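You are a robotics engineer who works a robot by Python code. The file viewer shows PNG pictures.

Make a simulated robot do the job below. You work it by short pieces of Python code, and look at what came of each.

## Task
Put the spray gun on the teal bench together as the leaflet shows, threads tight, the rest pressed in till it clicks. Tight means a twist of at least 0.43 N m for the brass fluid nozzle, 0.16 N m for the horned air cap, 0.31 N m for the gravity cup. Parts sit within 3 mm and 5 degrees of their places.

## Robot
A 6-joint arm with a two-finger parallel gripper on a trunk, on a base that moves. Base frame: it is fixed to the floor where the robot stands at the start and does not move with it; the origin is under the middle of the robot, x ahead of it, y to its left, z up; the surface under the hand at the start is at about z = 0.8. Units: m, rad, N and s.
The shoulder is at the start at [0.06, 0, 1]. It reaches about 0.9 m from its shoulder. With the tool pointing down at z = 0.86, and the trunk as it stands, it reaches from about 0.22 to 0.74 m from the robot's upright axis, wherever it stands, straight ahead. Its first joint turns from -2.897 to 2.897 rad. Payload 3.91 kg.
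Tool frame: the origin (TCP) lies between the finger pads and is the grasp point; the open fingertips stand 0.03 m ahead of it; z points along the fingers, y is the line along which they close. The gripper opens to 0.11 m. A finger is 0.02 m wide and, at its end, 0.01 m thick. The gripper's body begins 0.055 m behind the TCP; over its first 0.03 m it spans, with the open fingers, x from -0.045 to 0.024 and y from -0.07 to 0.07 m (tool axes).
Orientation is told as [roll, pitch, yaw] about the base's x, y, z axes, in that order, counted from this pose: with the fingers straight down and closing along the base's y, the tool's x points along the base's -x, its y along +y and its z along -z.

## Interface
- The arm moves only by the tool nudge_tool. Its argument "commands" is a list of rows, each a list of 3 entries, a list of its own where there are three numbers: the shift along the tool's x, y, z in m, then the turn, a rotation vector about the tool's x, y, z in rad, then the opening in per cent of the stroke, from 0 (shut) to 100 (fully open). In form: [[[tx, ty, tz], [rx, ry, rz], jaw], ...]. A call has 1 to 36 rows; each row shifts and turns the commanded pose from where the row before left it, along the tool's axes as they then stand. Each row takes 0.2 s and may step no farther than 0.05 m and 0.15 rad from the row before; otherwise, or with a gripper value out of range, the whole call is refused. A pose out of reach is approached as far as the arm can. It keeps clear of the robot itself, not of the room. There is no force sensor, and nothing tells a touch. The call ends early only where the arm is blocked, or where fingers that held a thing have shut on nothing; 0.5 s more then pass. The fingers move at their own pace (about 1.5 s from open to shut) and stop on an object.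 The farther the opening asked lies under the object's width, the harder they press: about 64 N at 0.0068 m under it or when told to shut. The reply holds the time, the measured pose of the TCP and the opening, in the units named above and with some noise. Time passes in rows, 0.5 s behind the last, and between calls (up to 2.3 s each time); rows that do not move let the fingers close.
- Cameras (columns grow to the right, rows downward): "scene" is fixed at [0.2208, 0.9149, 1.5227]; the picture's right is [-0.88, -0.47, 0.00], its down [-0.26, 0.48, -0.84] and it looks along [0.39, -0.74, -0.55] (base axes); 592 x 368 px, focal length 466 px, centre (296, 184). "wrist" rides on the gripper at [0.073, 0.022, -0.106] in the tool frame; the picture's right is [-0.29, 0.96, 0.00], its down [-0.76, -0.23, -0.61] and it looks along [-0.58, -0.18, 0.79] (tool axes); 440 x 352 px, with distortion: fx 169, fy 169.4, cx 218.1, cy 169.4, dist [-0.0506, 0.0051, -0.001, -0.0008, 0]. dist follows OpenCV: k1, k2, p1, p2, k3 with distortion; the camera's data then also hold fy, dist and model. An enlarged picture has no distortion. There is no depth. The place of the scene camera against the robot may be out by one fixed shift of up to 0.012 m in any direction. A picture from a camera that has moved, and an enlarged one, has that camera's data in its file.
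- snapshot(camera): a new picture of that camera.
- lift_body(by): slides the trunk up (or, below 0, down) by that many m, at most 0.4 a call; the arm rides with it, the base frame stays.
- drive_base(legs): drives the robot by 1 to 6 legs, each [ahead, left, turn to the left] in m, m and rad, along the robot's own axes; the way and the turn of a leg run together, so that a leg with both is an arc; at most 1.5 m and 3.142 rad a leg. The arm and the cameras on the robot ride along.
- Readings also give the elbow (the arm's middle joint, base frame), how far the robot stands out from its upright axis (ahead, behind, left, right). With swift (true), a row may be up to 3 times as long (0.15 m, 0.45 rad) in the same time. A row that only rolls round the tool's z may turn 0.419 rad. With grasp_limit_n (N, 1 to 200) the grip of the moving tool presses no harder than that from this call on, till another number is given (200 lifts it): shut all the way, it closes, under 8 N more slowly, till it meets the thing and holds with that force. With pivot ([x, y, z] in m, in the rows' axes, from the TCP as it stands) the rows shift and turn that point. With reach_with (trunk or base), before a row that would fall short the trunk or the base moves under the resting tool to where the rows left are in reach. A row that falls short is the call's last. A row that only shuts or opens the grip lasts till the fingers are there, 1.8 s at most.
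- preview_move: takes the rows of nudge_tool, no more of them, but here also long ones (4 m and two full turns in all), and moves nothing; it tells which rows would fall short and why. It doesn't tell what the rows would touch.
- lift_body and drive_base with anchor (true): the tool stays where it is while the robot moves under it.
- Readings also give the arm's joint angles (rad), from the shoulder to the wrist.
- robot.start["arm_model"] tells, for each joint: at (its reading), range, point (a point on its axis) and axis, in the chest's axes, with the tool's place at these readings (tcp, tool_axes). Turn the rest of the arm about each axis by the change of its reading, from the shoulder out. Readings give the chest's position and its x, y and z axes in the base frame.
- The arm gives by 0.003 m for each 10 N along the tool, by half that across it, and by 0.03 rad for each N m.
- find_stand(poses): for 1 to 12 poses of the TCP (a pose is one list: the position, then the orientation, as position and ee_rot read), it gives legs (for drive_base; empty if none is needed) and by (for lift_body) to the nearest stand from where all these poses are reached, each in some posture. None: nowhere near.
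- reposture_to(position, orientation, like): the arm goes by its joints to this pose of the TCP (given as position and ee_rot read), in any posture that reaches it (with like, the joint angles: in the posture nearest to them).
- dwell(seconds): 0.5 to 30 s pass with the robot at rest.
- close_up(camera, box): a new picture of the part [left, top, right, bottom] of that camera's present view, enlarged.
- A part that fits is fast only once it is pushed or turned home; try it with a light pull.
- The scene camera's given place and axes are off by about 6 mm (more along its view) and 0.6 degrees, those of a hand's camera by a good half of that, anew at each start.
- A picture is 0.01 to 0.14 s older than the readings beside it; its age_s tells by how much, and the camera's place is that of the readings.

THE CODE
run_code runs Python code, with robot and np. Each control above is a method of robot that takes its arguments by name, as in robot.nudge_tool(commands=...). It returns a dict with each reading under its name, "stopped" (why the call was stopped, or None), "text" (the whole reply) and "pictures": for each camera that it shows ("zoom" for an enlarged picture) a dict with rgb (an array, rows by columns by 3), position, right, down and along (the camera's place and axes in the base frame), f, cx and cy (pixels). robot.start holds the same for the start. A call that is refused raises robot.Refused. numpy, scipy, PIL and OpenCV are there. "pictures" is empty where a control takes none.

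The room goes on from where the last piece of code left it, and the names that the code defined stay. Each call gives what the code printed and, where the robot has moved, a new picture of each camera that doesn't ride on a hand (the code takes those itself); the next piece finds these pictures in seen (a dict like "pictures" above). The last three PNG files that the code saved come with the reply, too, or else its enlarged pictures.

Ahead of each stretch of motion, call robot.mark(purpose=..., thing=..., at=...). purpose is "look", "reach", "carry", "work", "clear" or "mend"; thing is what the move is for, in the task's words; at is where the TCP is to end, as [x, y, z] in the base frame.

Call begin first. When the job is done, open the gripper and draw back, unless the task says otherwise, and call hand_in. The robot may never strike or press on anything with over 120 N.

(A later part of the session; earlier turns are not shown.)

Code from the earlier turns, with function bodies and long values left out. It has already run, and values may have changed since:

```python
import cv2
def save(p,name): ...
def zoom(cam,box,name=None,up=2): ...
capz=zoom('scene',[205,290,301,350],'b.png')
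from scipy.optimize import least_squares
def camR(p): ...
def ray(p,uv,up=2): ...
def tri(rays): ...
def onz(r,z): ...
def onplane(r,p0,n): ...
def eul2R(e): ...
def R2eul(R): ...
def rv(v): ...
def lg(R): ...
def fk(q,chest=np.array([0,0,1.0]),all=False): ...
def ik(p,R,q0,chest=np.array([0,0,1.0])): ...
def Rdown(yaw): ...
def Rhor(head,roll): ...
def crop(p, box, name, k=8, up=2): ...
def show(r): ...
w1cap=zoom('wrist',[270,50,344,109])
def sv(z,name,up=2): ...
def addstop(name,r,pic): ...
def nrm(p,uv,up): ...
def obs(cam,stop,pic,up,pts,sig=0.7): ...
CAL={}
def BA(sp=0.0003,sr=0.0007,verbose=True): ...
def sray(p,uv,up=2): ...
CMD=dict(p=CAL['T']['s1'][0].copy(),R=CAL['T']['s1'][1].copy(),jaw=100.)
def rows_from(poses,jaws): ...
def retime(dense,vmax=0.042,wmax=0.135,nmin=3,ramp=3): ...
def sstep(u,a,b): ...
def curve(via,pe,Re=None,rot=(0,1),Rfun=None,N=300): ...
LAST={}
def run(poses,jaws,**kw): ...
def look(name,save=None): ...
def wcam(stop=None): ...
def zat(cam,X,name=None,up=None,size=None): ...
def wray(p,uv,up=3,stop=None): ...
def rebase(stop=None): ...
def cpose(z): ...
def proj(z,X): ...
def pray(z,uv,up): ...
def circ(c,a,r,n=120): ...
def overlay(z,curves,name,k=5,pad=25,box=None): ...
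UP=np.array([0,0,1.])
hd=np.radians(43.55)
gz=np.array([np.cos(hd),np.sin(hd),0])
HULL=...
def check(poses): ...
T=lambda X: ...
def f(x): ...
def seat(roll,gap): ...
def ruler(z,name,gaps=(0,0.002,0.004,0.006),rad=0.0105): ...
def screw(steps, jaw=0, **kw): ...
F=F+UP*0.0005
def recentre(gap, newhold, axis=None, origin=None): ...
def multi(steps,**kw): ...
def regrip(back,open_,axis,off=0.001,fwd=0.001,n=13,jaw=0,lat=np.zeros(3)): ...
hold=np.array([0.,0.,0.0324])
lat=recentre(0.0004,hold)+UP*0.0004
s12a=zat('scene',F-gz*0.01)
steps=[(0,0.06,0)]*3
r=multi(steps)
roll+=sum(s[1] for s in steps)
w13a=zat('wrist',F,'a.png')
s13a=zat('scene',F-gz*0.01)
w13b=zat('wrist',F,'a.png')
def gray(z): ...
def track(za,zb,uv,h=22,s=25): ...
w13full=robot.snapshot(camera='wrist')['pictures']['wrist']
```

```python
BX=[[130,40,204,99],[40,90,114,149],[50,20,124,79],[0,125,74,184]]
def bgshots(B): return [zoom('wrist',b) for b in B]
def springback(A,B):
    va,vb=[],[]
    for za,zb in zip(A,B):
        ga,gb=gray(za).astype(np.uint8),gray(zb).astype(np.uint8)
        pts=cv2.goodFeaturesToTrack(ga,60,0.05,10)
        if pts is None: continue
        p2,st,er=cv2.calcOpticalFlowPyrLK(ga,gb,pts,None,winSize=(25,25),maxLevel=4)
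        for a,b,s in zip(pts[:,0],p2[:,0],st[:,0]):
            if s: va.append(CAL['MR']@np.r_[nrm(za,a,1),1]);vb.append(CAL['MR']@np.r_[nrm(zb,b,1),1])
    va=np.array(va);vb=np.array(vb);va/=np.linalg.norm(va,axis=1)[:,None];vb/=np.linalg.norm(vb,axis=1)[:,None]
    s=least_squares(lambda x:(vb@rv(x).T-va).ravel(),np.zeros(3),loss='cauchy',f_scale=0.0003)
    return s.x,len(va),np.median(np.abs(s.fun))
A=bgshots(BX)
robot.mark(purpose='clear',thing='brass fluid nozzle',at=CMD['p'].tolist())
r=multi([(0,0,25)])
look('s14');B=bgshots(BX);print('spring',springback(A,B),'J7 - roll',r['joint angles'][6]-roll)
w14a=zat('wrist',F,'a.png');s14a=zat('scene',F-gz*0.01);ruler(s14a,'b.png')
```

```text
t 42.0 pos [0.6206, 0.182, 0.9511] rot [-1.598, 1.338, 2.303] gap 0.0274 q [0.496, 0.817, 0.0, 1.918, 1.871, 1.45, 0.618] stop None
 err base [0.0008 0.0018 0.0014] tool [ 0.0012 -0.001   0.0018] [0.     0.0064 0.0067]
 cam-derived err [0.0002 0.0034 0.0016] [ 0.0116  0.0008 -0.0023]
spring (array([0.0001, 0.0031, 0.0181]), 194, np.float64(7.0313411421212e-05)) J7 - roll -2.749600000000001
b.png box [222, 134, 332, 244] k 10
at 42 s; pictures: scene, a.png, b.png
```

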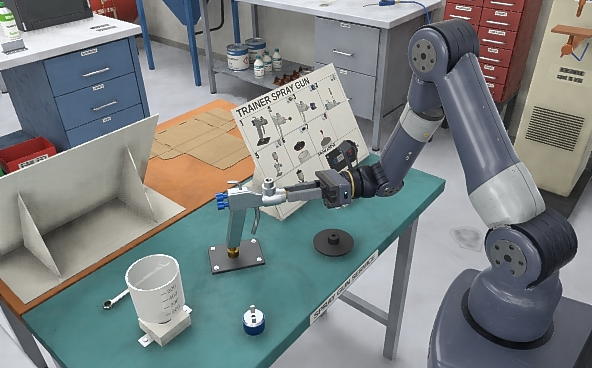

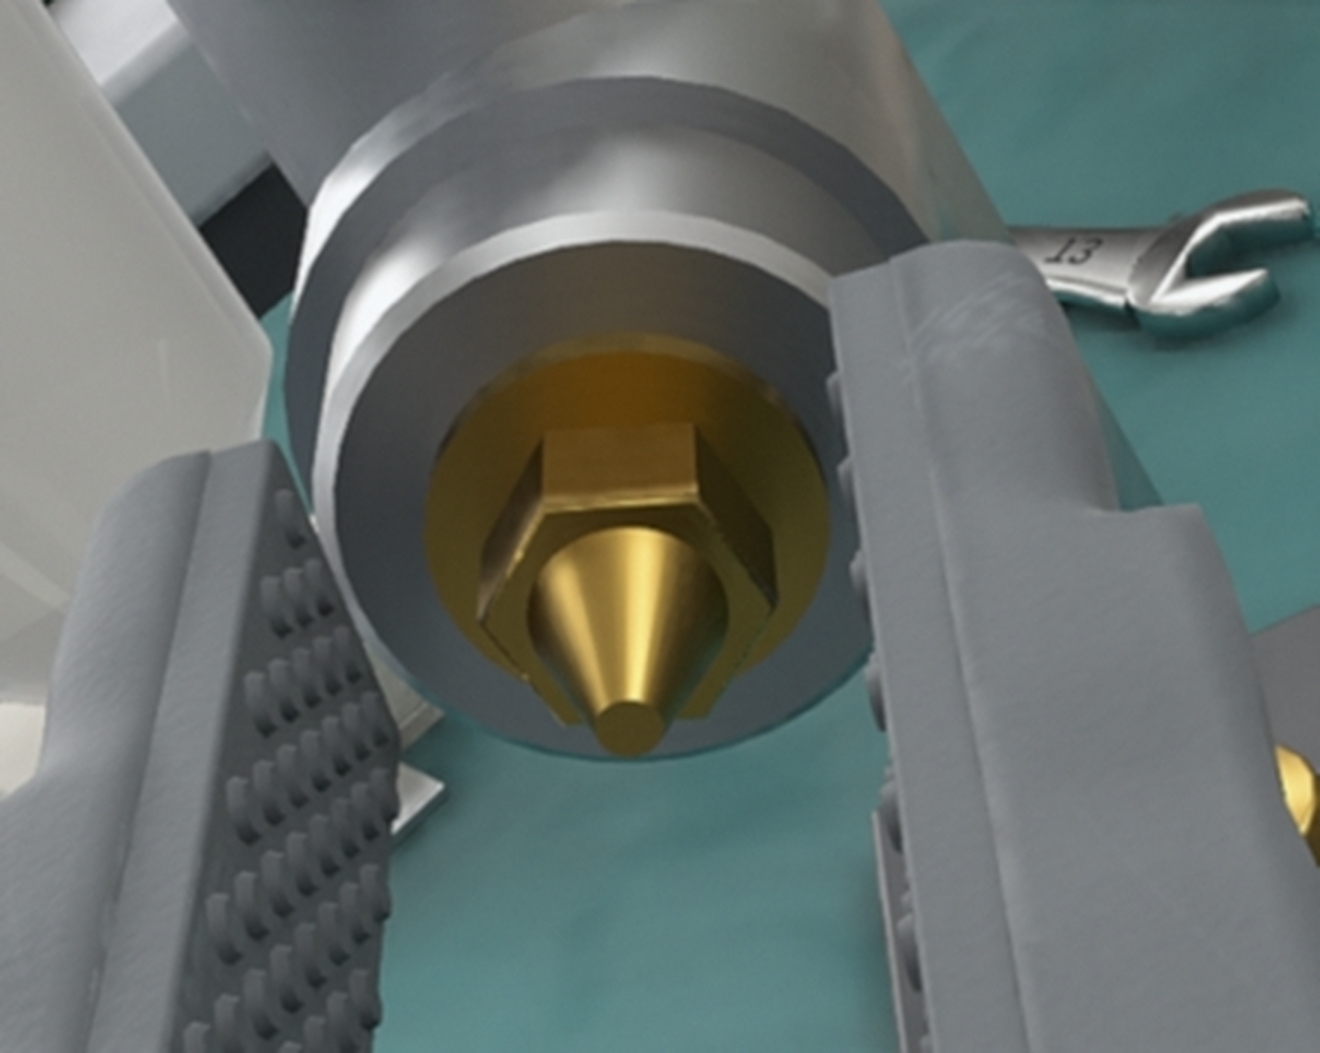

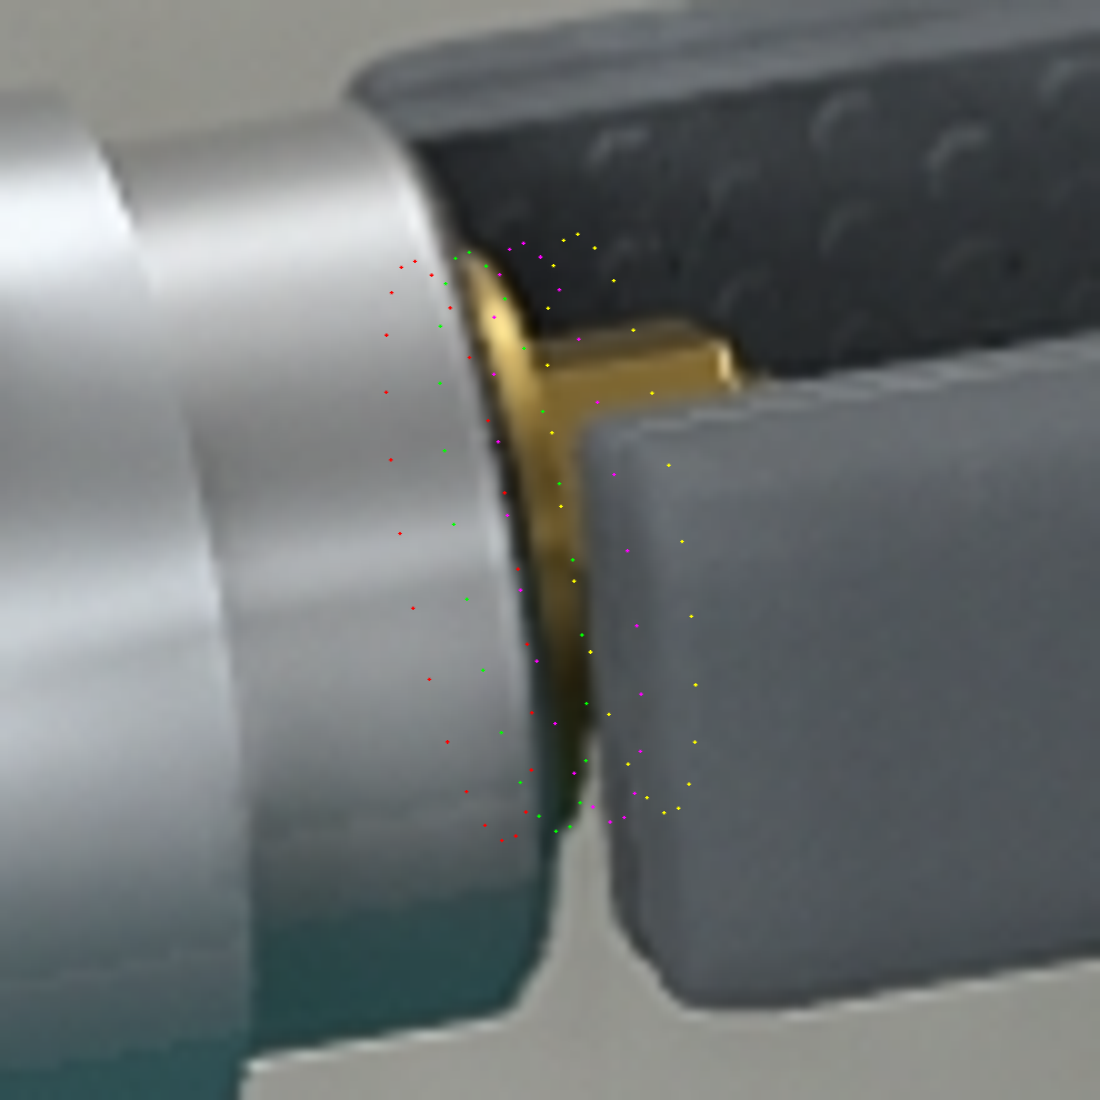

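```python
P=CAL['P'];cp=P['cap_hole'].copy()
h1=tri([pray(capz,(584,197),2),pray(w1cap,(592,619),3)]);h2=tri([pray(capz,(602,343),2),pray(w1cap,(736,463),3)]);print(h1,h2)
dh=h2[0]-h1[0];psi=np.arctan2(dh[1],dh[0]);print(np.degrees(psi),(h1[0]+h2[0])/2,cp)
cs=[circ(cp,UP,0.004,20),circ(cp,UP,0.017,60),circ(cp-UP*0.003,UP,0.020,60),circ(np.r_[cp[:2],0.8012],UP,0.020,60)]
overlay(capz,cs,'a.png');overlay(w1cap,cs,'b.png')
def jointR(pe,Re,qe0,rot=(0,1)):
    ch=np.array(LAST['r']['chest position']);qa=ik(CMD['p'],CMD['R'],LAST['r']['joint angles'],ch)[0];qb,e=ik(np.array(pe),Re,qe0,ch)
    print('q',qa,qb,e)
    return lambda u:fk(qa+(qb-qa)*sstep(u,*rot),ch)[1]
hov=np.r_[cp[:2],0.885];Rcap=Rdown(psi);pc=CMD['p']
dense=curve([pc-gz*0.07,[0.53,0.24,0.97],hov+[-0.005,-0.01,0.08]],hov,Rfun=jointR(hov,Rcap,[-0.48,0.7,0,1.4,0,1,-1.7],(0.08,0.95)))
poses,u=retime(dense,vmax=0.035,wmax=0.142);check(poses)
jaws=25+30*sstep(u,0.3,0.9)
print(robot.preview_move(commands=rows_from(poses,jaws))['text'])
```

```text
(array([0.5947, 0.4234, 0.8413]), [0.0001, 0.0001]) (array([0.5766, 0.4466, 0.8413]), [0.0001, 0.0001])
127.99770746550145 [0.5857 0.435  0.8413] [0.5858 0.4351 0.8287]
a.png box [210, 94, 392, 298] k 5
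b.png box [127, 100, 273, 241] k 7
q [0.4965 0.8164 0.     1.9174 1.8606 1.4474 0.6156] [-0.4971  0.706   0.      1.4308 -0.0002  1.0053 -1.7369] 9.018851508719016e-13
[0.611 0.173 0.95 ] [0.53 0.81 0.   1.93 1.83 1.46 0.61] 0.0 low [0.583 0.065 0.89 ]
[0.592 0.161 0.951] [0.59 0.8  0.   1.96 1.78 1.49 0.6 ] 0.0 low [0.593 0.081 0.891]
[0.564 0.163 0.955] [0.64 0.76 0.   2.   1.66 1.51 0.52] 0.0 low [0.572 0.079 0.902]
[0.554 0.176 0.958] [0.62 0.73 0.   2.   1.58 1.5  0.45] 0.0 low [0.572 0.089 0.913]
[0.549 0.188 0.96 ] [0.6  0.71 0.   1.99 1.51 1.49 0.39] 0.0 low [0.46  0.176 0.916]
[0.546 0.199 0.962] [0.58 0.69 0.   1.97 1.45 1.49 0.33] 0.0 low [0.462 0.175 0.914]
[0.544 0.209 0.963] [0.55 0.67 0.   1.94 1.39 1.48 0.27] 0.0 low [0.466 0.174 0.912]
[0.542 0.218 0.964] [0.52 0.66 0.   1.91 1.33 1.48 0.21] 0.0 low [0.472 0.173 0.911]
[0.541 0.227 0.965] [0.49 0.64 0.   1.88 1.27 1.48 0.15] 0.0 low [0.48  0.171 0.91 ]
[0.541 0.235 0.966] [0.45 0.63 0.   1.85 1.21 1.47 0.09] 0.0 low [0.489 0.171 0.91 ]
[0.541 0.243 0.966] [0.42 0.63 0.   1.82 1.16 1.47 0.02] 0.0 low [0.5   0.171 0.911]
[0.541 0.251 0.967] [ 0.38  0.62  0.    1.79  1.11  1.47 -0.04] 0.0 low [0.512 0.172 0.913]
[0.542 0.258 0.967] [ 0.35  0.61  0.    1.76  1.05  1.47 -0.1 ] 0.0 low [0.525 0.174 0.915]
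[0.542 0.265 0.967] [ 0.31  0.61  0.    1.73  1.    1.47 -0.17] 0.0 low [0.539 0.178 0.919]
[0.543 0.272 0.968] [ 0.27  0.6   0.    1.7   0.95  1.47 -0.24] 0.0 low [0.552 0.184 0.923]
[0.544 0.279 0.968] [ 0.24  0.6   0.    1.67  0.9   1.47 -0.31] 0.0 low [0.566 0.191 0.928]
[0.545 0.286 0.968] [ 0.2   0.59  0.    1.64  0.85  1.47 -0.38] 0.0 low [0.579 0.199 0.933]
[0.546 0.293 0.968] [ 0.16  0.59  0.    1.61  0.81  1.47 -0.45] 0.0 low [0.592 0.209 0.939]
[0.547 0.299 0.968] [ 0.12  0.59  0.    1.59  0.76  1.46 -0.52] 0.0 low [0.537 0.332 0.939]
[0.549 0.306 0.968] [ 0.09  0.59  0.    1.56  0.71  1.46 -0.59] 0.0 low [0.537 0.336 0.937]
[0.55  0.313 0.968] [ 0.05  0.58  0.    1.54  0.66  1.45 -0.67] 0.0 low [0.538 0.341 0.935]
[0.552 0.319 0.968] [ 0.01  0.58  0.    1.52  0.62  1.45 -0.74] 0.0 low [0.539 0.345 0.933]
[0.554 0.326 0.968] [-0.03  0.58  0.    1.5   0.57  1.44 -0.82] 0.0 low [0.54  0.35  0.932]
[0.555 0.333 0.967] [-0.07  0.58  0.    1.48  0.52  1.43 -0.9 ] 0.0 low [0.542 0.354 0.93 ]
[0.557 0.34  0.967] [-0.1   0.57  0.    1.46  0.47  1.42 -0.97] 0.0 low [0.544 0.359 0.929]
[0.559 0.347 0.967] [-0.14  0.57  0.    1.45  0.43  1.4  -1.05] 0.0 low [0.546 0.363 0.927]
[0.561 0.354 0.966] [-0.18  0.57  0.    1.44  0.38  1.38 -1.13] 0.0 low [0.549 0.368 0.925]
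[0.563 0.361 0.964] [-0.22  0.57  0.    1.43  0.34  1.36 -1.21] 0.0 low [0.552 0.374 0.923]
[0.565 0.369 0.963] [-0.25  0.57  0.    1.42  0.29  1.34 -1.29] 0.0 low [0.555 0.379 0.92 ]
[0.568 0.377 0.96 ] [-0.29  0.57  0.    1.42  0.24  1.31 -1.37] 0.0 low [0.558 0.385 0.917]
[0.57  0.385 0.957] [-0.33  0.58  0.    1.41  0.2   1.28 -1.45] 0.0 low [0.562 0.392 0.913]
[0.573 0.394 0.953] [-0.37  0.58  0.    1.41  0.15  1.25 -1.52] 0.0 low [0.566 0.399 0.908]
[0.575 0.404 0.946] [-0.4   0.59  0.    1.41  0.11  1.21 -1.6 ] 0.0 low [0.571 0.406 0.902]
[0.579 0.414 0.937] [-0.44  0.61  0.    1.42  0.06  1.15 -1.67] 0.0 low [0.576 0.415 0.892]
[0.582 0.426 0.918] [-0.48  0.64  0.    1.43  0.01  1.08 -1.74] 0.0 low [0.582 0.426 0.873]
[0.585 0.433 0.896] [-0.49  0.68  0.    1.43 -0.    1.03 -1.74] 0.0 low [0.585 0.433 0.851]
[0.586 0.435 0.885] [-0.5   0.71  0.    1.43 -0.    1.01 -1.74] 0.0 low [0.586 0.435 0.84 ]
Traceback (most recent call last):
  File "code34", line 15, in <module>
    print(robot.preview_move(commands=rows_from(poses,jaws))['text'])
          ~~~~~~~~~~~~~~~~~~^^^^^^^^^^^^^^^^^^^^^^^^^^^^^^^^
Refused: the rows must be a list of 1 to 36 entries
at 42 s; pictures: a.png, b.png
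```

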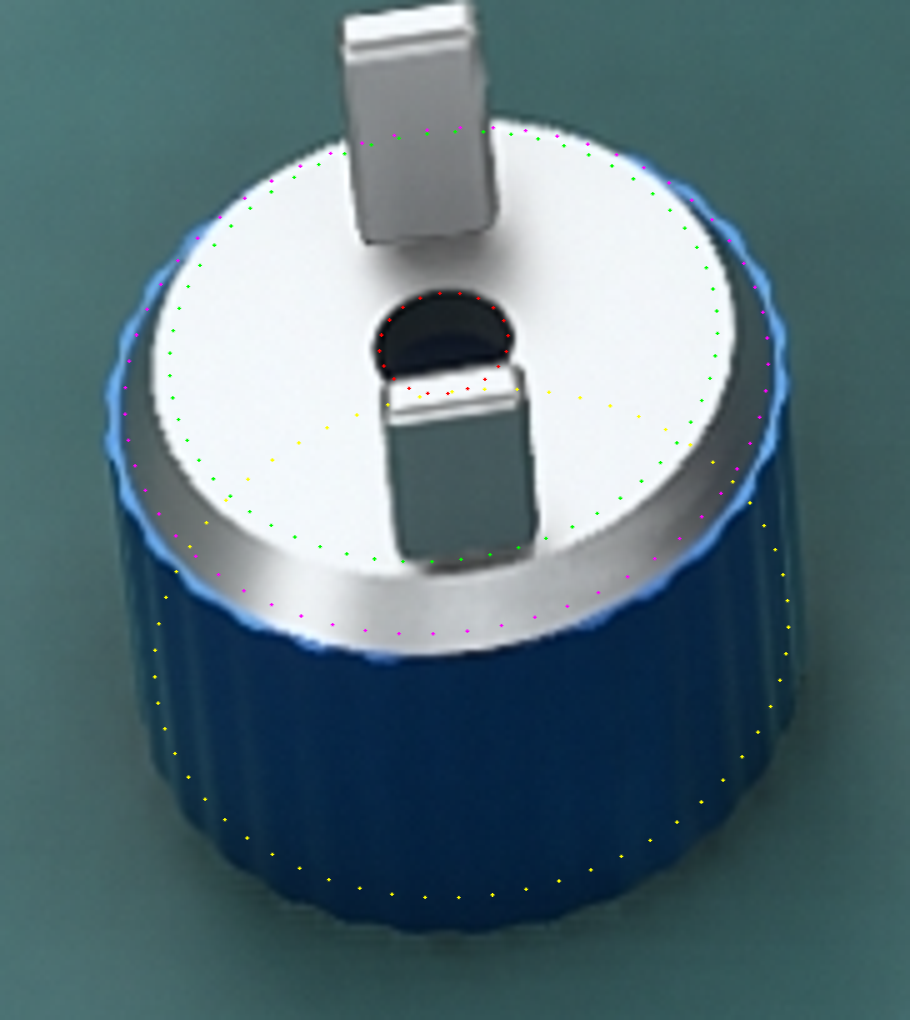

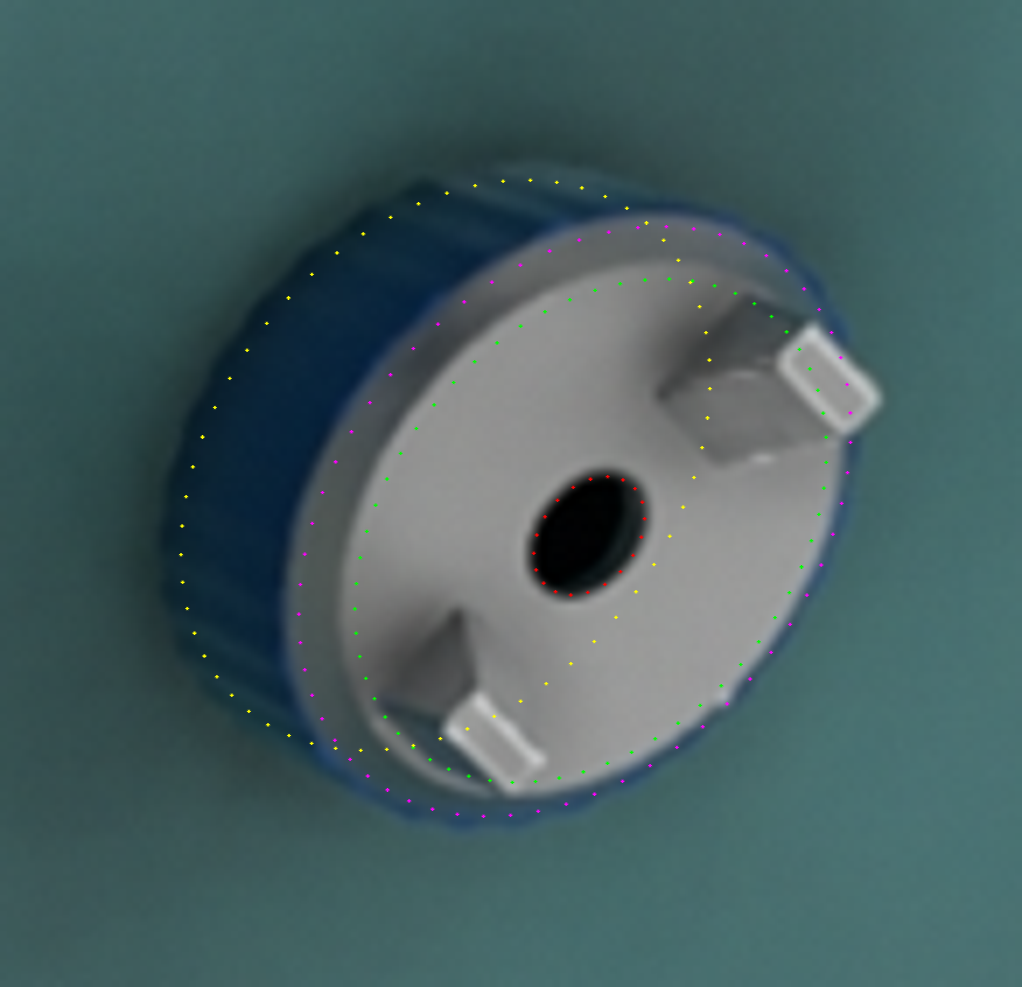

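```python
def obstacles():
    O=[F+gz*t for t in np.linspace(-0.02,0.14,9)]+[P['inlet']]
    return np.array(O)
HULL2=np.vstack([HULL,[[0,y,z] for y in (-.04,.04) for z in (0.03,0,-0.03)],[[x,0,z] for x in (-.045,.024) for z in (-.055,-.095)]])
def check(poses,O=None,every=2):
    q=np.array(LAST['r']['joint angles']);ch=np.array(LAST['r']['chest position']);O=obstacles() if O is None else O
    for k,(p,R) in enumerate(poses):
        q,e=ik(p,R,q,ch);Hh=p+HULL2@R.T
        if k%every==0 or k==len(poses)-1: print(k,np.round(p,3),np.round(q,2),round(e,3),'low',round(Hh[:,2].min(),3),'near',round(np.linalg.norm(Hh[:,None]-O[None],axis=2).min(),3))
Rcap=Rdown(psi-np.pi/2)
dense=curve([pc-gz*0.07,[0.53,0.24,0.97],hov+[-0.005,-0.01,0.07]],hov,Rfun=jointR(hov,Rcap,[-0.48,0.7,0,1.4,0,1,-0.2],(0.04,0.98)))
poses,u=retime(dense,vmax=0.035,wmax=0.145);check(poses)
jaws=25+30*sstep(u,0.3,0.9)
print(robot.preview_move(commands=rows_from(poses,jaws))['text'])
```

```text
q [0.4965 0.8164 0.     1.9174 1.8606 1.4474 0.6156] [-0.497   0.7062  0.      1.4305 -0.0002  1.0054 -0.1662] 2.1629102781888162e-13
0 [0.611 0.173 0.95 ] [0.53 0.81 0.   1.93 1.83 1.46 0.61] 0.0 low 0.89 near 0.001
2 [0.564 0.163 0.955] [0.64 0.76 0.   1.96 1.6  1.51 0.57] 0.0 low 0.902 near 0.032
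4 [0.547 0.193 0.961] [0.59 0.69 0.   1.93 1.4  1.5  0.53] 0.0 low 0.924 near 0.035
6 [0.542 0.219 0.964] [0.5  0.65 0.   1.86 1.24 1.49 0.49] 0.0 low 0.927 near 0.056
8 [0.541 0.243 0.965] [0.4  0.63 0.   1.78 1.1  1.48 0.45] 0.0 low 0.929 near 0.024
10 [0.542 0.264 0.966] [0.3  0.61 0.   1.7  0.96 1.48 0.4 ] 0.0 low 0.934 near 0.034
12 [0.545 0.285 0.965] [0.19 0.6  0.   1.63 0.82 1.47 0.33] 0.0 low 0.933 near 0.032
14 [0.549 0.305 0.964] [0.08 0.59 0.   1.56 0.69 1.45 0.26] 0.0 low 0.927 near 0.062
16 [0.553 0.325 0.963] [-0.03  0.58  0.    1.5   0.56  1.43  0.18] 0.0 low 0.924 near 0.058
18 [0.559 0.346 0.961] [-0.14  0.58  0.    1.46  0.43  1.39  0.09] 0.0 low 0.921 near 0.053
20 [0.565 0.369 0.956] [-0.25  0.58  0.    1.43  0.29  1.33 -0.  ] 0.0 low 0.914 near 0.072
22 [0.573 0.394 0.946] [-0.36  0.59  0.    1.42  0.16  1.24 -0.09] 0.0 low 0.902 near 0.104
24 [0.582 0.425 0.917] [-0.47  0.64  0.    1.42  0.03  1.09 -0.16] 0.0 low 0.872 near 0.128
26 [0.586 0.435 0.885] [-0.5   0.71  0.    1.43 -0.    1.01 -0.17] 0.0 low 0.84 near 0.135
every row is in reach
at 42 s; pictures: scene
```

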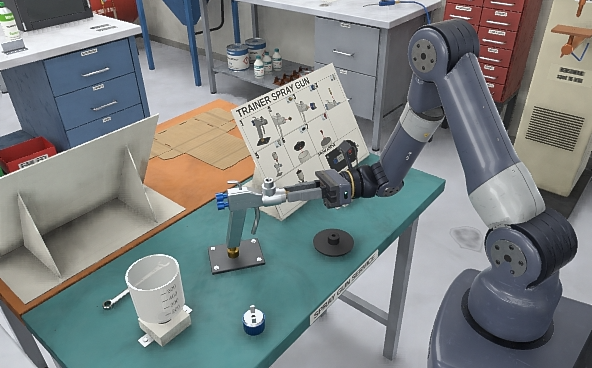

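```python
dense=curve([pc-gz*0.08,[0.485,0.23,0.975],hov+[-0.015,-0.01,0.07]],hov,Rfun=jointR(hov,Rcap,[-0.48,0.7,0,1.4,0,1,-0.2],(0.04,0.98)))
poses,u=retime(dense,vmax=0.035,wmax=0.145);check(poses,every=3)
jaws=25+30*sstep(u,0.3,0.9)
robot.mark(purpose='reach',thing='horned air cap',at=[float(cp[0]),float(cp[1]),0.836])
r=run(poses,jaws)
w15=look('s15');w15a=zat('wrist',cp,'a.png',size=90);s15a=zat('scene',cp+UP*0.02,'b.png');sv(w15,'c.png')
```

```text
q [0.4965 0.8164 0.     1.9174 1.8606 1.4474 0.6156] [-0.497   0.7062  0.      1.4305 -0.0002  1.0054 -0.1662] 2.1629102781888162e-13
0 [0.611 0.173 0.95 ] [0.53 0.81 0.   1.93 1.83 1.46 0.61] 0.0 low 0.89 near 0.001
3 [0.54  0.161 0.958] [0.69 0.72 0.   1.96 1.45 1.53 0.54] 0.0 low 0.912 near 0.047
6 [0.512 0.199 0.966] [0.59 0.62 0.   1.92 1.18 1.53 0.46] 0.0 low 0.929 near 0.077
9 [0.505 0.237 0.969] [0.43 0.56 0.   1.84 0.98 1.51 0.37] 0.0 low 0.935 near 0.051
12 [0.509 0.273 0.969] [0.24 0.52 0.   1.74 0.8  1.47 0.28] 0.0 low 0.936 near 0.066
15 [0.519 0.306 0.967] [0.05 0.51 0.   1.64 0.61 1.42 0.18] 0.0 low 0.929 near 0.088
18 [0.533 0.339 0.964] [-0.14  0.51  0.    1.55  0.42  1.36  0.07] 0.0 low 0.923 near 0.076
21 [0.55  0.377 0.954] [-0.31  0.54  0.    1.49  0.23  1.26 -0.06] 0.0 low 0.911 near 0.096
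24 [0.577 0.425 0.916] [-0.48  0.63  0.    1.44  0.02  1.08 -0.16] 0.0 low 0.871 near 0.132
26 [0.586 0.435 0.885] [-0.5   0.71  0.    1.43 -0.    1.01 -0.17] 0.0 low 0.84 near 0.135
t 48.6 pos [0.5861, 0.4359, 0.8861] rot [0.006, -0.004, 0.662] gap 0.0596 q [-0.487, 0.705, 0.0, 1.431, 0.01, 1.002, -0.178] stop None
 rows 27 err [0.0003 0.0008 0.0011] [ 0.0072  0.0005 -0.0012] chest [0.1026, 0.2063, 0.9998]
 cam-derived err [0.     0.0009 0.0005] [ 0.0089  0.0008 -0.0003]
at 49 s; pictures: scene, a.png, b.png, c.png
```

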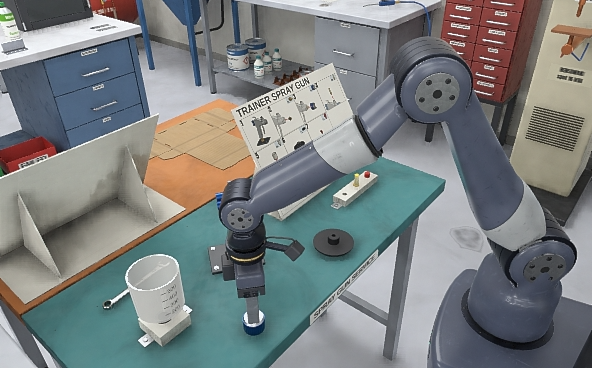

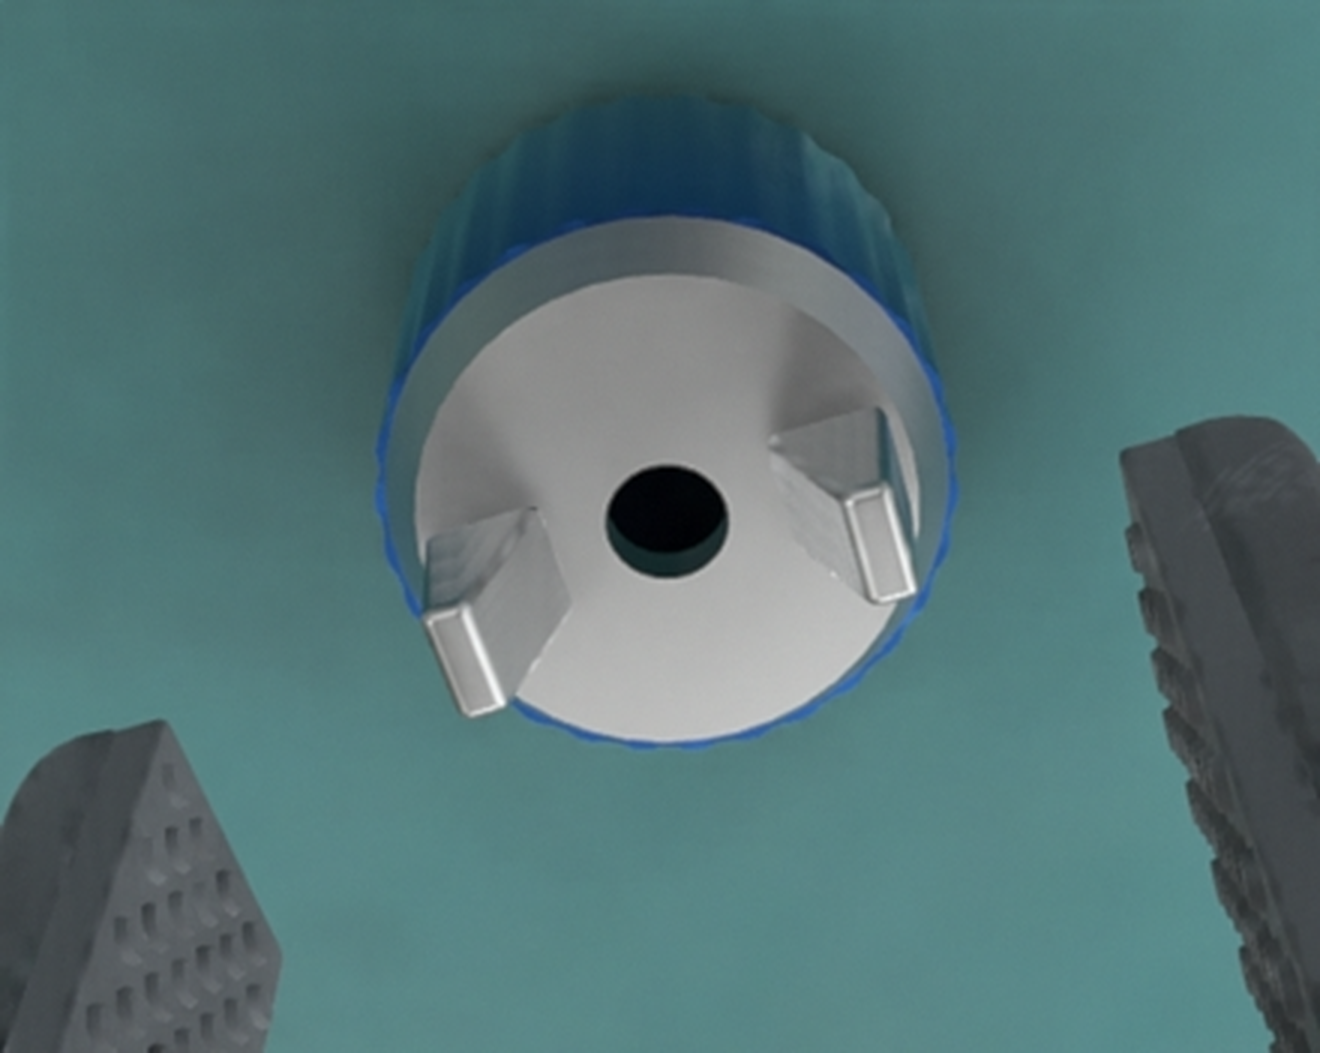

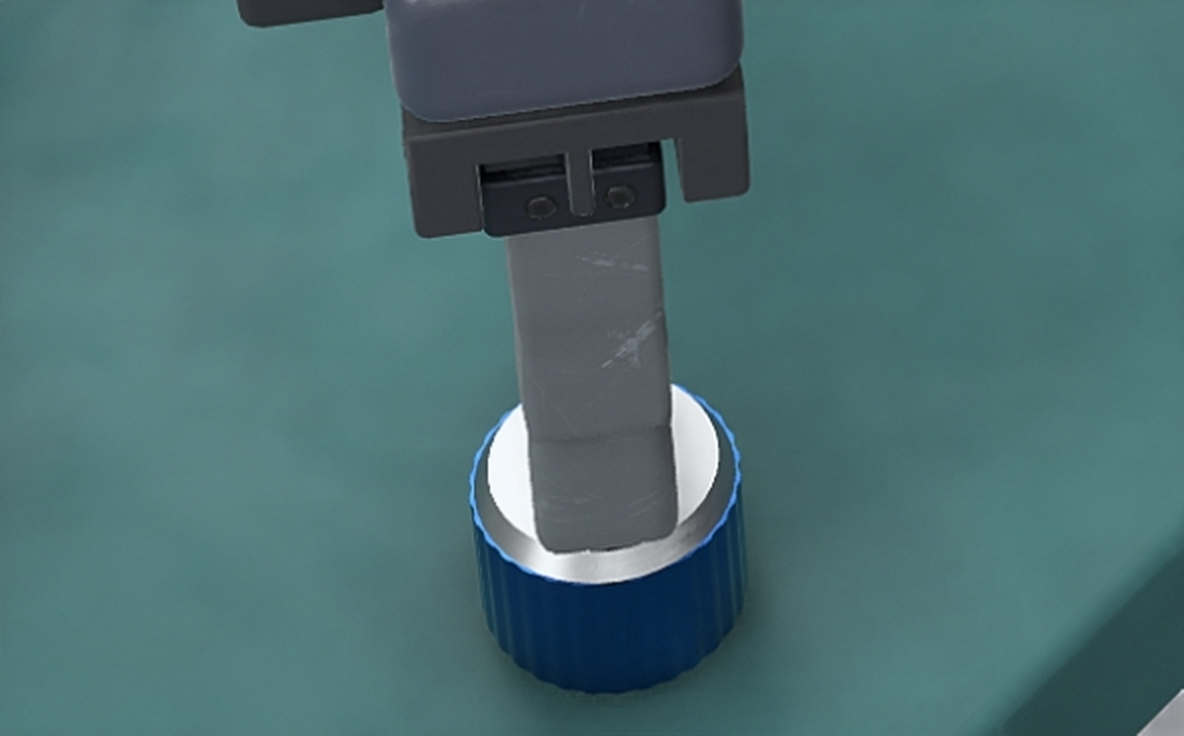

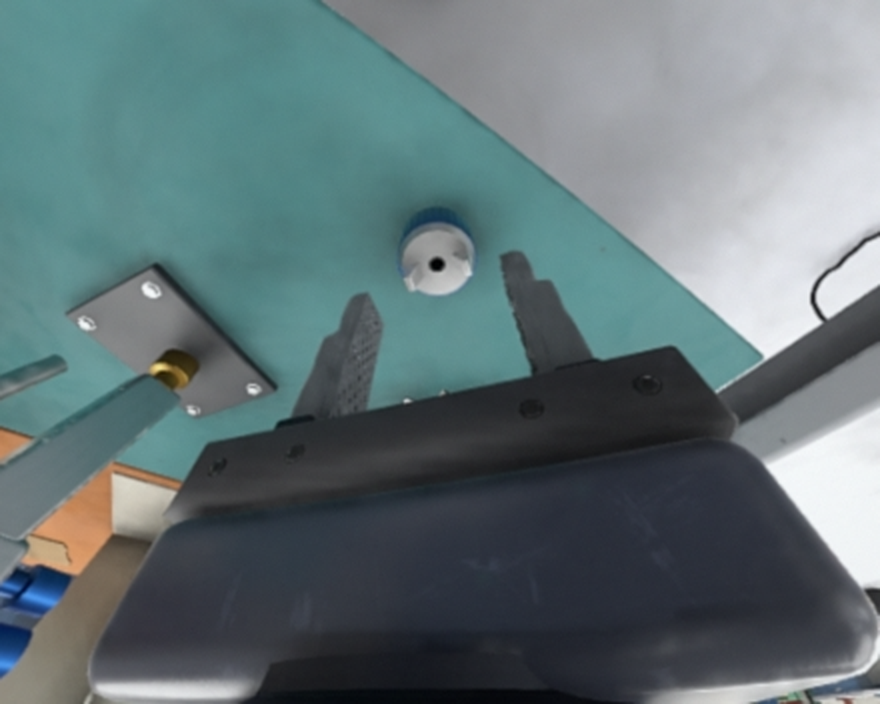

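```python
obs('w','s15',w15a,3,{'cap_hole':(668,520),'horn1':(466,660),'horn2':(880,542)})
obs('s',None,capz,2,{'horn1':(584,197),'horn2':(602,343)});obs('w','s1',w1cap,3,{'horn1':(592,619),'horn2':(736,463)})
obs('w','s15',w15a,3,{('F',1,-1):(165,718),('F',-1,-1):(282,953),('F',1,1):(1118,452)},1.5)
obs('w','s14',w14a,3,{('F',1,-1):(274,437),('F',1,1):(828,280)},1.5)
BA(0.0008,0.0012,verbose=False);P=CAL['P'];cp=P['cap_hole'].copy()
OFF={}
def setoff(stop=None,kr=1.0):
    p,R=CAL['T'][stop or LAST['stop']];OFF['p']=p-CMD['p'];OFF['w']=lg(R@CMD['R'].T)*kr;print('true-cmd',OFF['p'],OFF['w'])
def corr(p,R): return np.array(p)-OFF['p'],rv(-OFF['w'])@R
setoff();print(cp,CAL['Mp'])
tgt,Rg=corr(np.r_[cp[:2],0.8365],Rcap)
poses,u=retime(curve([tgt+[0,0,0.025]],tgt,Rg),vmax=0.018,ramp=2)
jaws=list(55-4*u)+[51,51,0];poses+=[poses[-1]]*3
robot.mark(purpose='reach',thing='horned air cap',at=tgt.tolist())
r=run(poses,jaws,grasp_limit_n=30)
look('s16');w16a=zat('wrist',cp-UP*0.008,'a.png',size=90);s16a=zat('scene',cp,'b.png')
```

```text
true-cmd [0.0004 0.0005 0.0009] [ 0.0084  0.0004 -0.0001]
[0.5854 0.4357 0.8286] [ 0.0751  0.0226 -0.1058]
t 51.2 pos [0.5835, 0.4365, 0.8373] rot [-0.002, 0.001, 0.663] gap 0.041 q [-0.494, 0.789, 0.0, 1.459, -0.002, 0.894, -0.164] stop None
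 rows 7 err [-0.0015  0.0013  0.0017] [ 0.0062 -0.     -0.0003] chest [0.1025, 0.2064, 0.9998]
 cam-derived err [-0.0005  0.      0.0016] [ 0.0042  0.001  -0.0002]
at 51 s; pictures: scene, a.png, b.png
```

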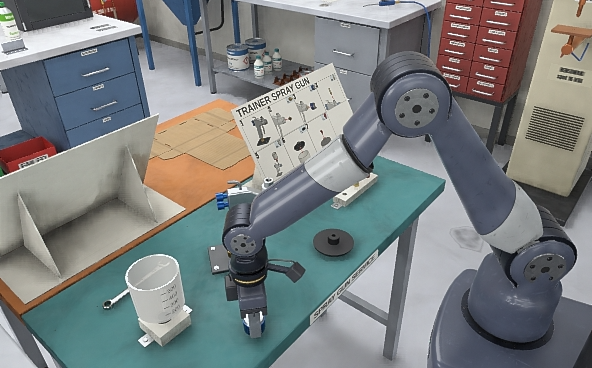

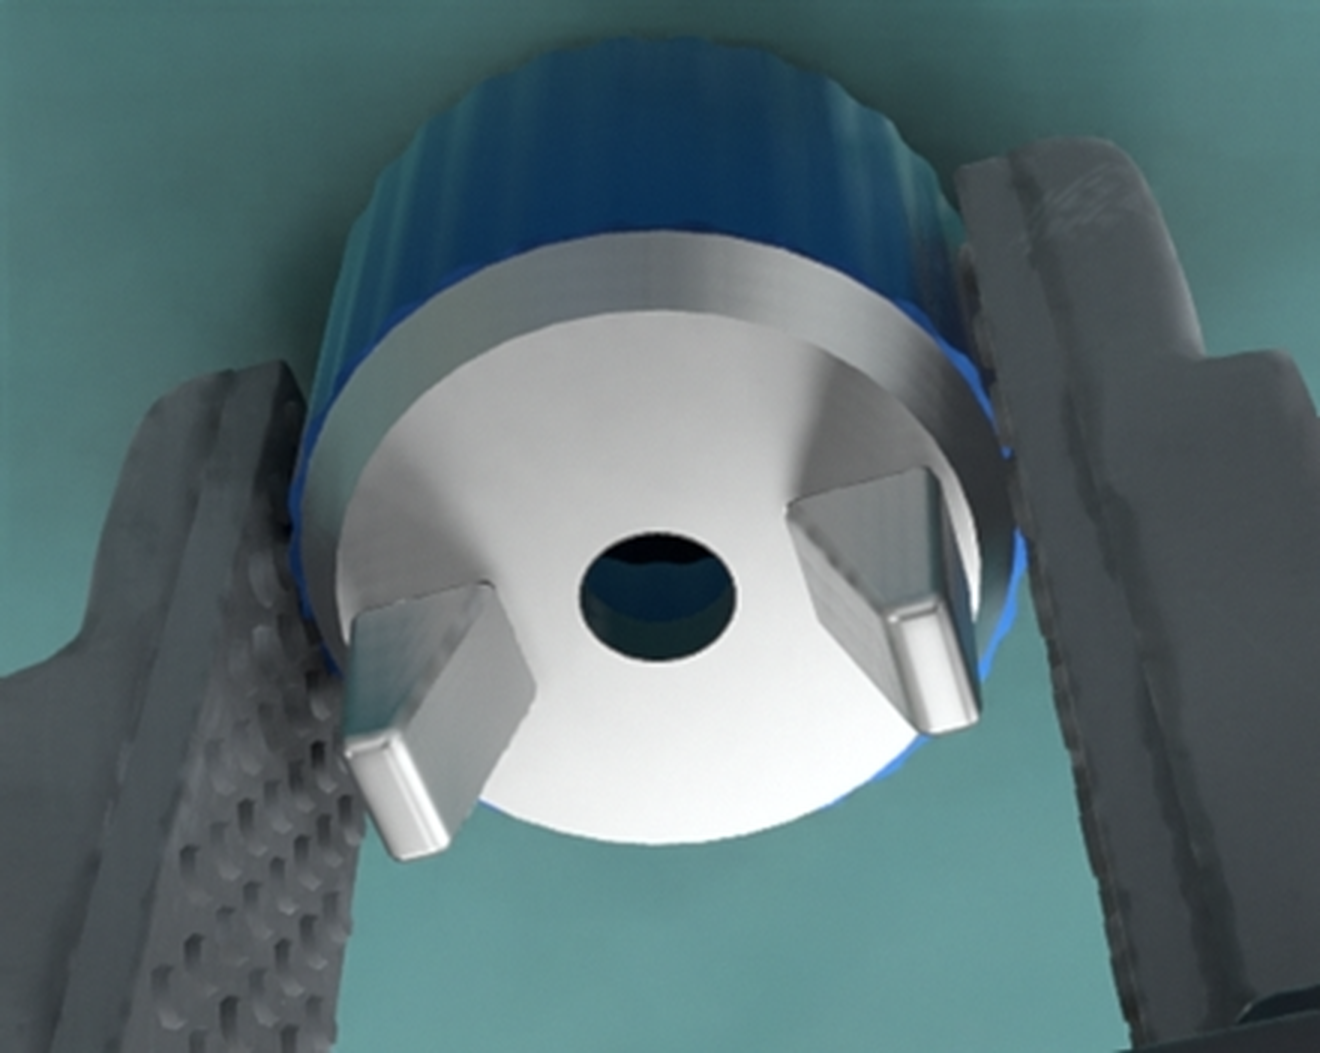

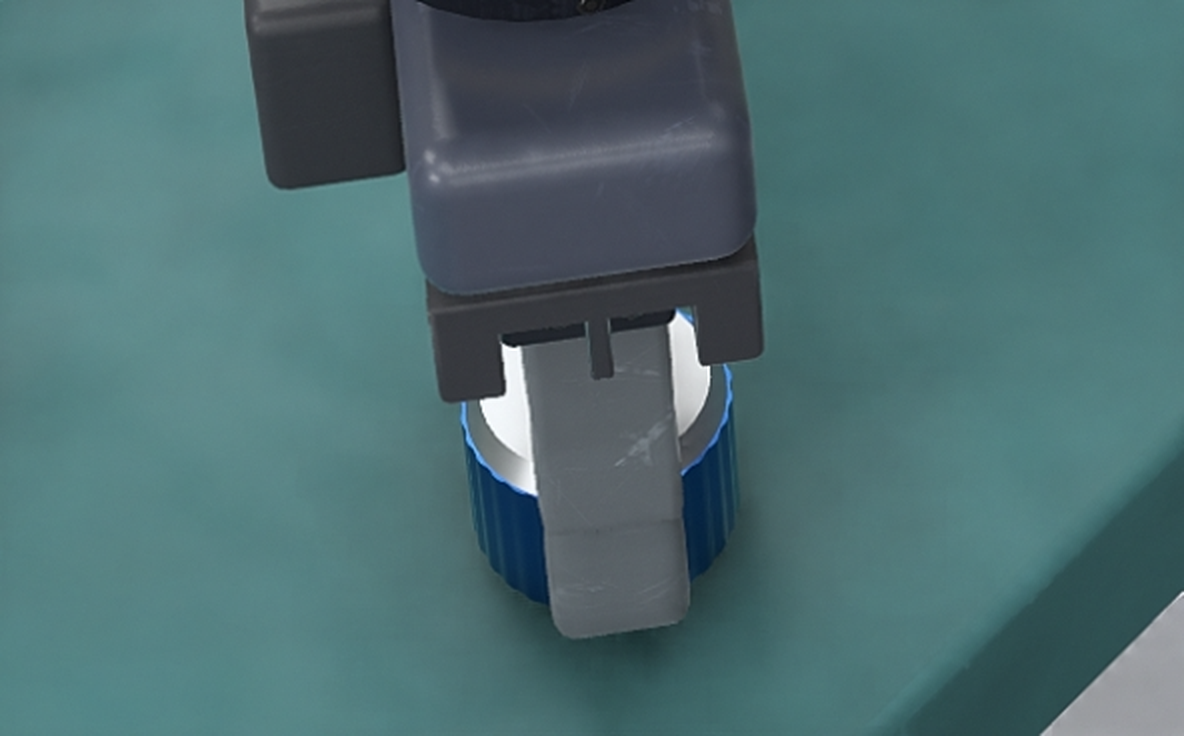

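```python
roll=np.pi/2+0.05;Rins=Rhor(hd,roll);pre=F-gz*0.068;pc=CMD['p']
dense=curve([pc+[0,0,0.09],[0.485,0.25,0.975],pre-gz*0.055],pre,Rfun=jointR(pre,Rins,[0.57,0.8,0,1.94,1.8,1.5,-1.1],(0.06,0.96)))
poses,u=retime(dense,vmax=0.035,wmax=0.145);check(poses)
print(robot.preview_move(commands=rows_from(poses,[0]*len(poses)))['text'])
```

```text
q [-0.4999  0.7986  0.      1.4544 -0.0099  0.8927 -0.1572] [ 0.5945  0.8129  0.      1.9442  1.7716  1.4897 -1.1446] 2.918522875507911e-14
0 [0.585 0.435 0.847] [-0.5   0.78  0.    1.45 -0.01  0.92 -0.16] 0.0 low 0.802 near 0.136
2 [0.577 0.419 0.899] [-0.46  0.67  0.    1.45  0.04  1.06 -0.19] 0.0 low 0.854 near 0.126
4 [0.556 0.382 0.935] [-0.32  0.6   0.    1.47  0.23  1.24 -0.25] 0.0 low 0.891 near 0.1
6 [0.538 0.349 0.948] [-0.16  0.56  0.    1.53  0.42  1.34 -0.32] 0.0 low 0.905 near 0.06
8 [0.524 0.319 0.956] [ 0.01  0.54  0.    1.63  0.62  1.39 -0.41] 0.0 low 0.909 near 0.051
10 [0.513 0.29  0.962] [ 0.18  0.53  0.    1.74  0.8   1.42 -0.53] 0.0 low 0.913 near 0.062
12 [0.507 0.26  0.965] [ 0.35  0.54  0.    1.85  0.98  1.45 -0.67] 0.0 low 0.917 near 0.087
14 [0.506 0.229 0.967] [ 0.5   0.58  0.    1.94  1.15  1.47 -0.82] 0.0 low 0.912 near 0.098
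16 [0.514 0.196 0.964] [ 0.63  0.64  0.    2.01  1.34  1.5  -0.98] 0.0 low 0.901 near 0.106
18 [0.537 0.158 0.957] [ 0.7   0.74  0.    2.03  1.56  1.52 -1.13] 0.0 low 0.887 near 0.063
20 [0.585 0.149 0.949] [ 0.63  0.81  0.    1.95  1.74  1.5  -1.15] 0.0 low 0.877 near 0.014
21 [0.594 0.156 0.949] [ 0.59  0.81  0.    1.94  1.77  1.49 -1.14] 0.0 low 0.877 near 0.003
every row is in reach
at 51 s; pictures: scene
```

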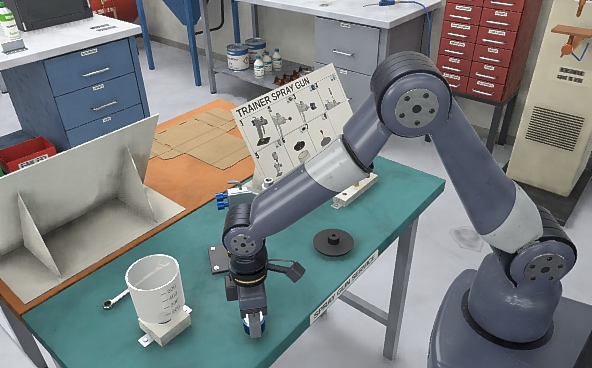

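```python
robot.mark(purpose='carry',thing='horned air cap',at=(F-gz*0.03).tolist())
r=run(poses,0)
w17=look('s17');w17a=zat('wrist',F-gz*0.03,'a.png',size=90);s17a=zat('scene',F-gz*0.015,'b.png')
```

```text
t 56.2 pos [0.595, 0.1534, 0.9482] rot [1.575, 0.055, -0.812] gap 0.041 q [0.604, 0.819, 0.0, 1.939, 1.772, 1.496, -1.141] stop None
 rows 22 err [ 0.0009 -0.0024 -0.0011] [ 0.0065  0.0004 -0.0015] chest [0.1032, 0.2054, 0.9989]
 cam-derived err [ 0.0012 -0.0027 -0.0008] [ 0.0066 -0.0002 -0.0045]
at 56 s; pictures: scene, a.png, b.png
```

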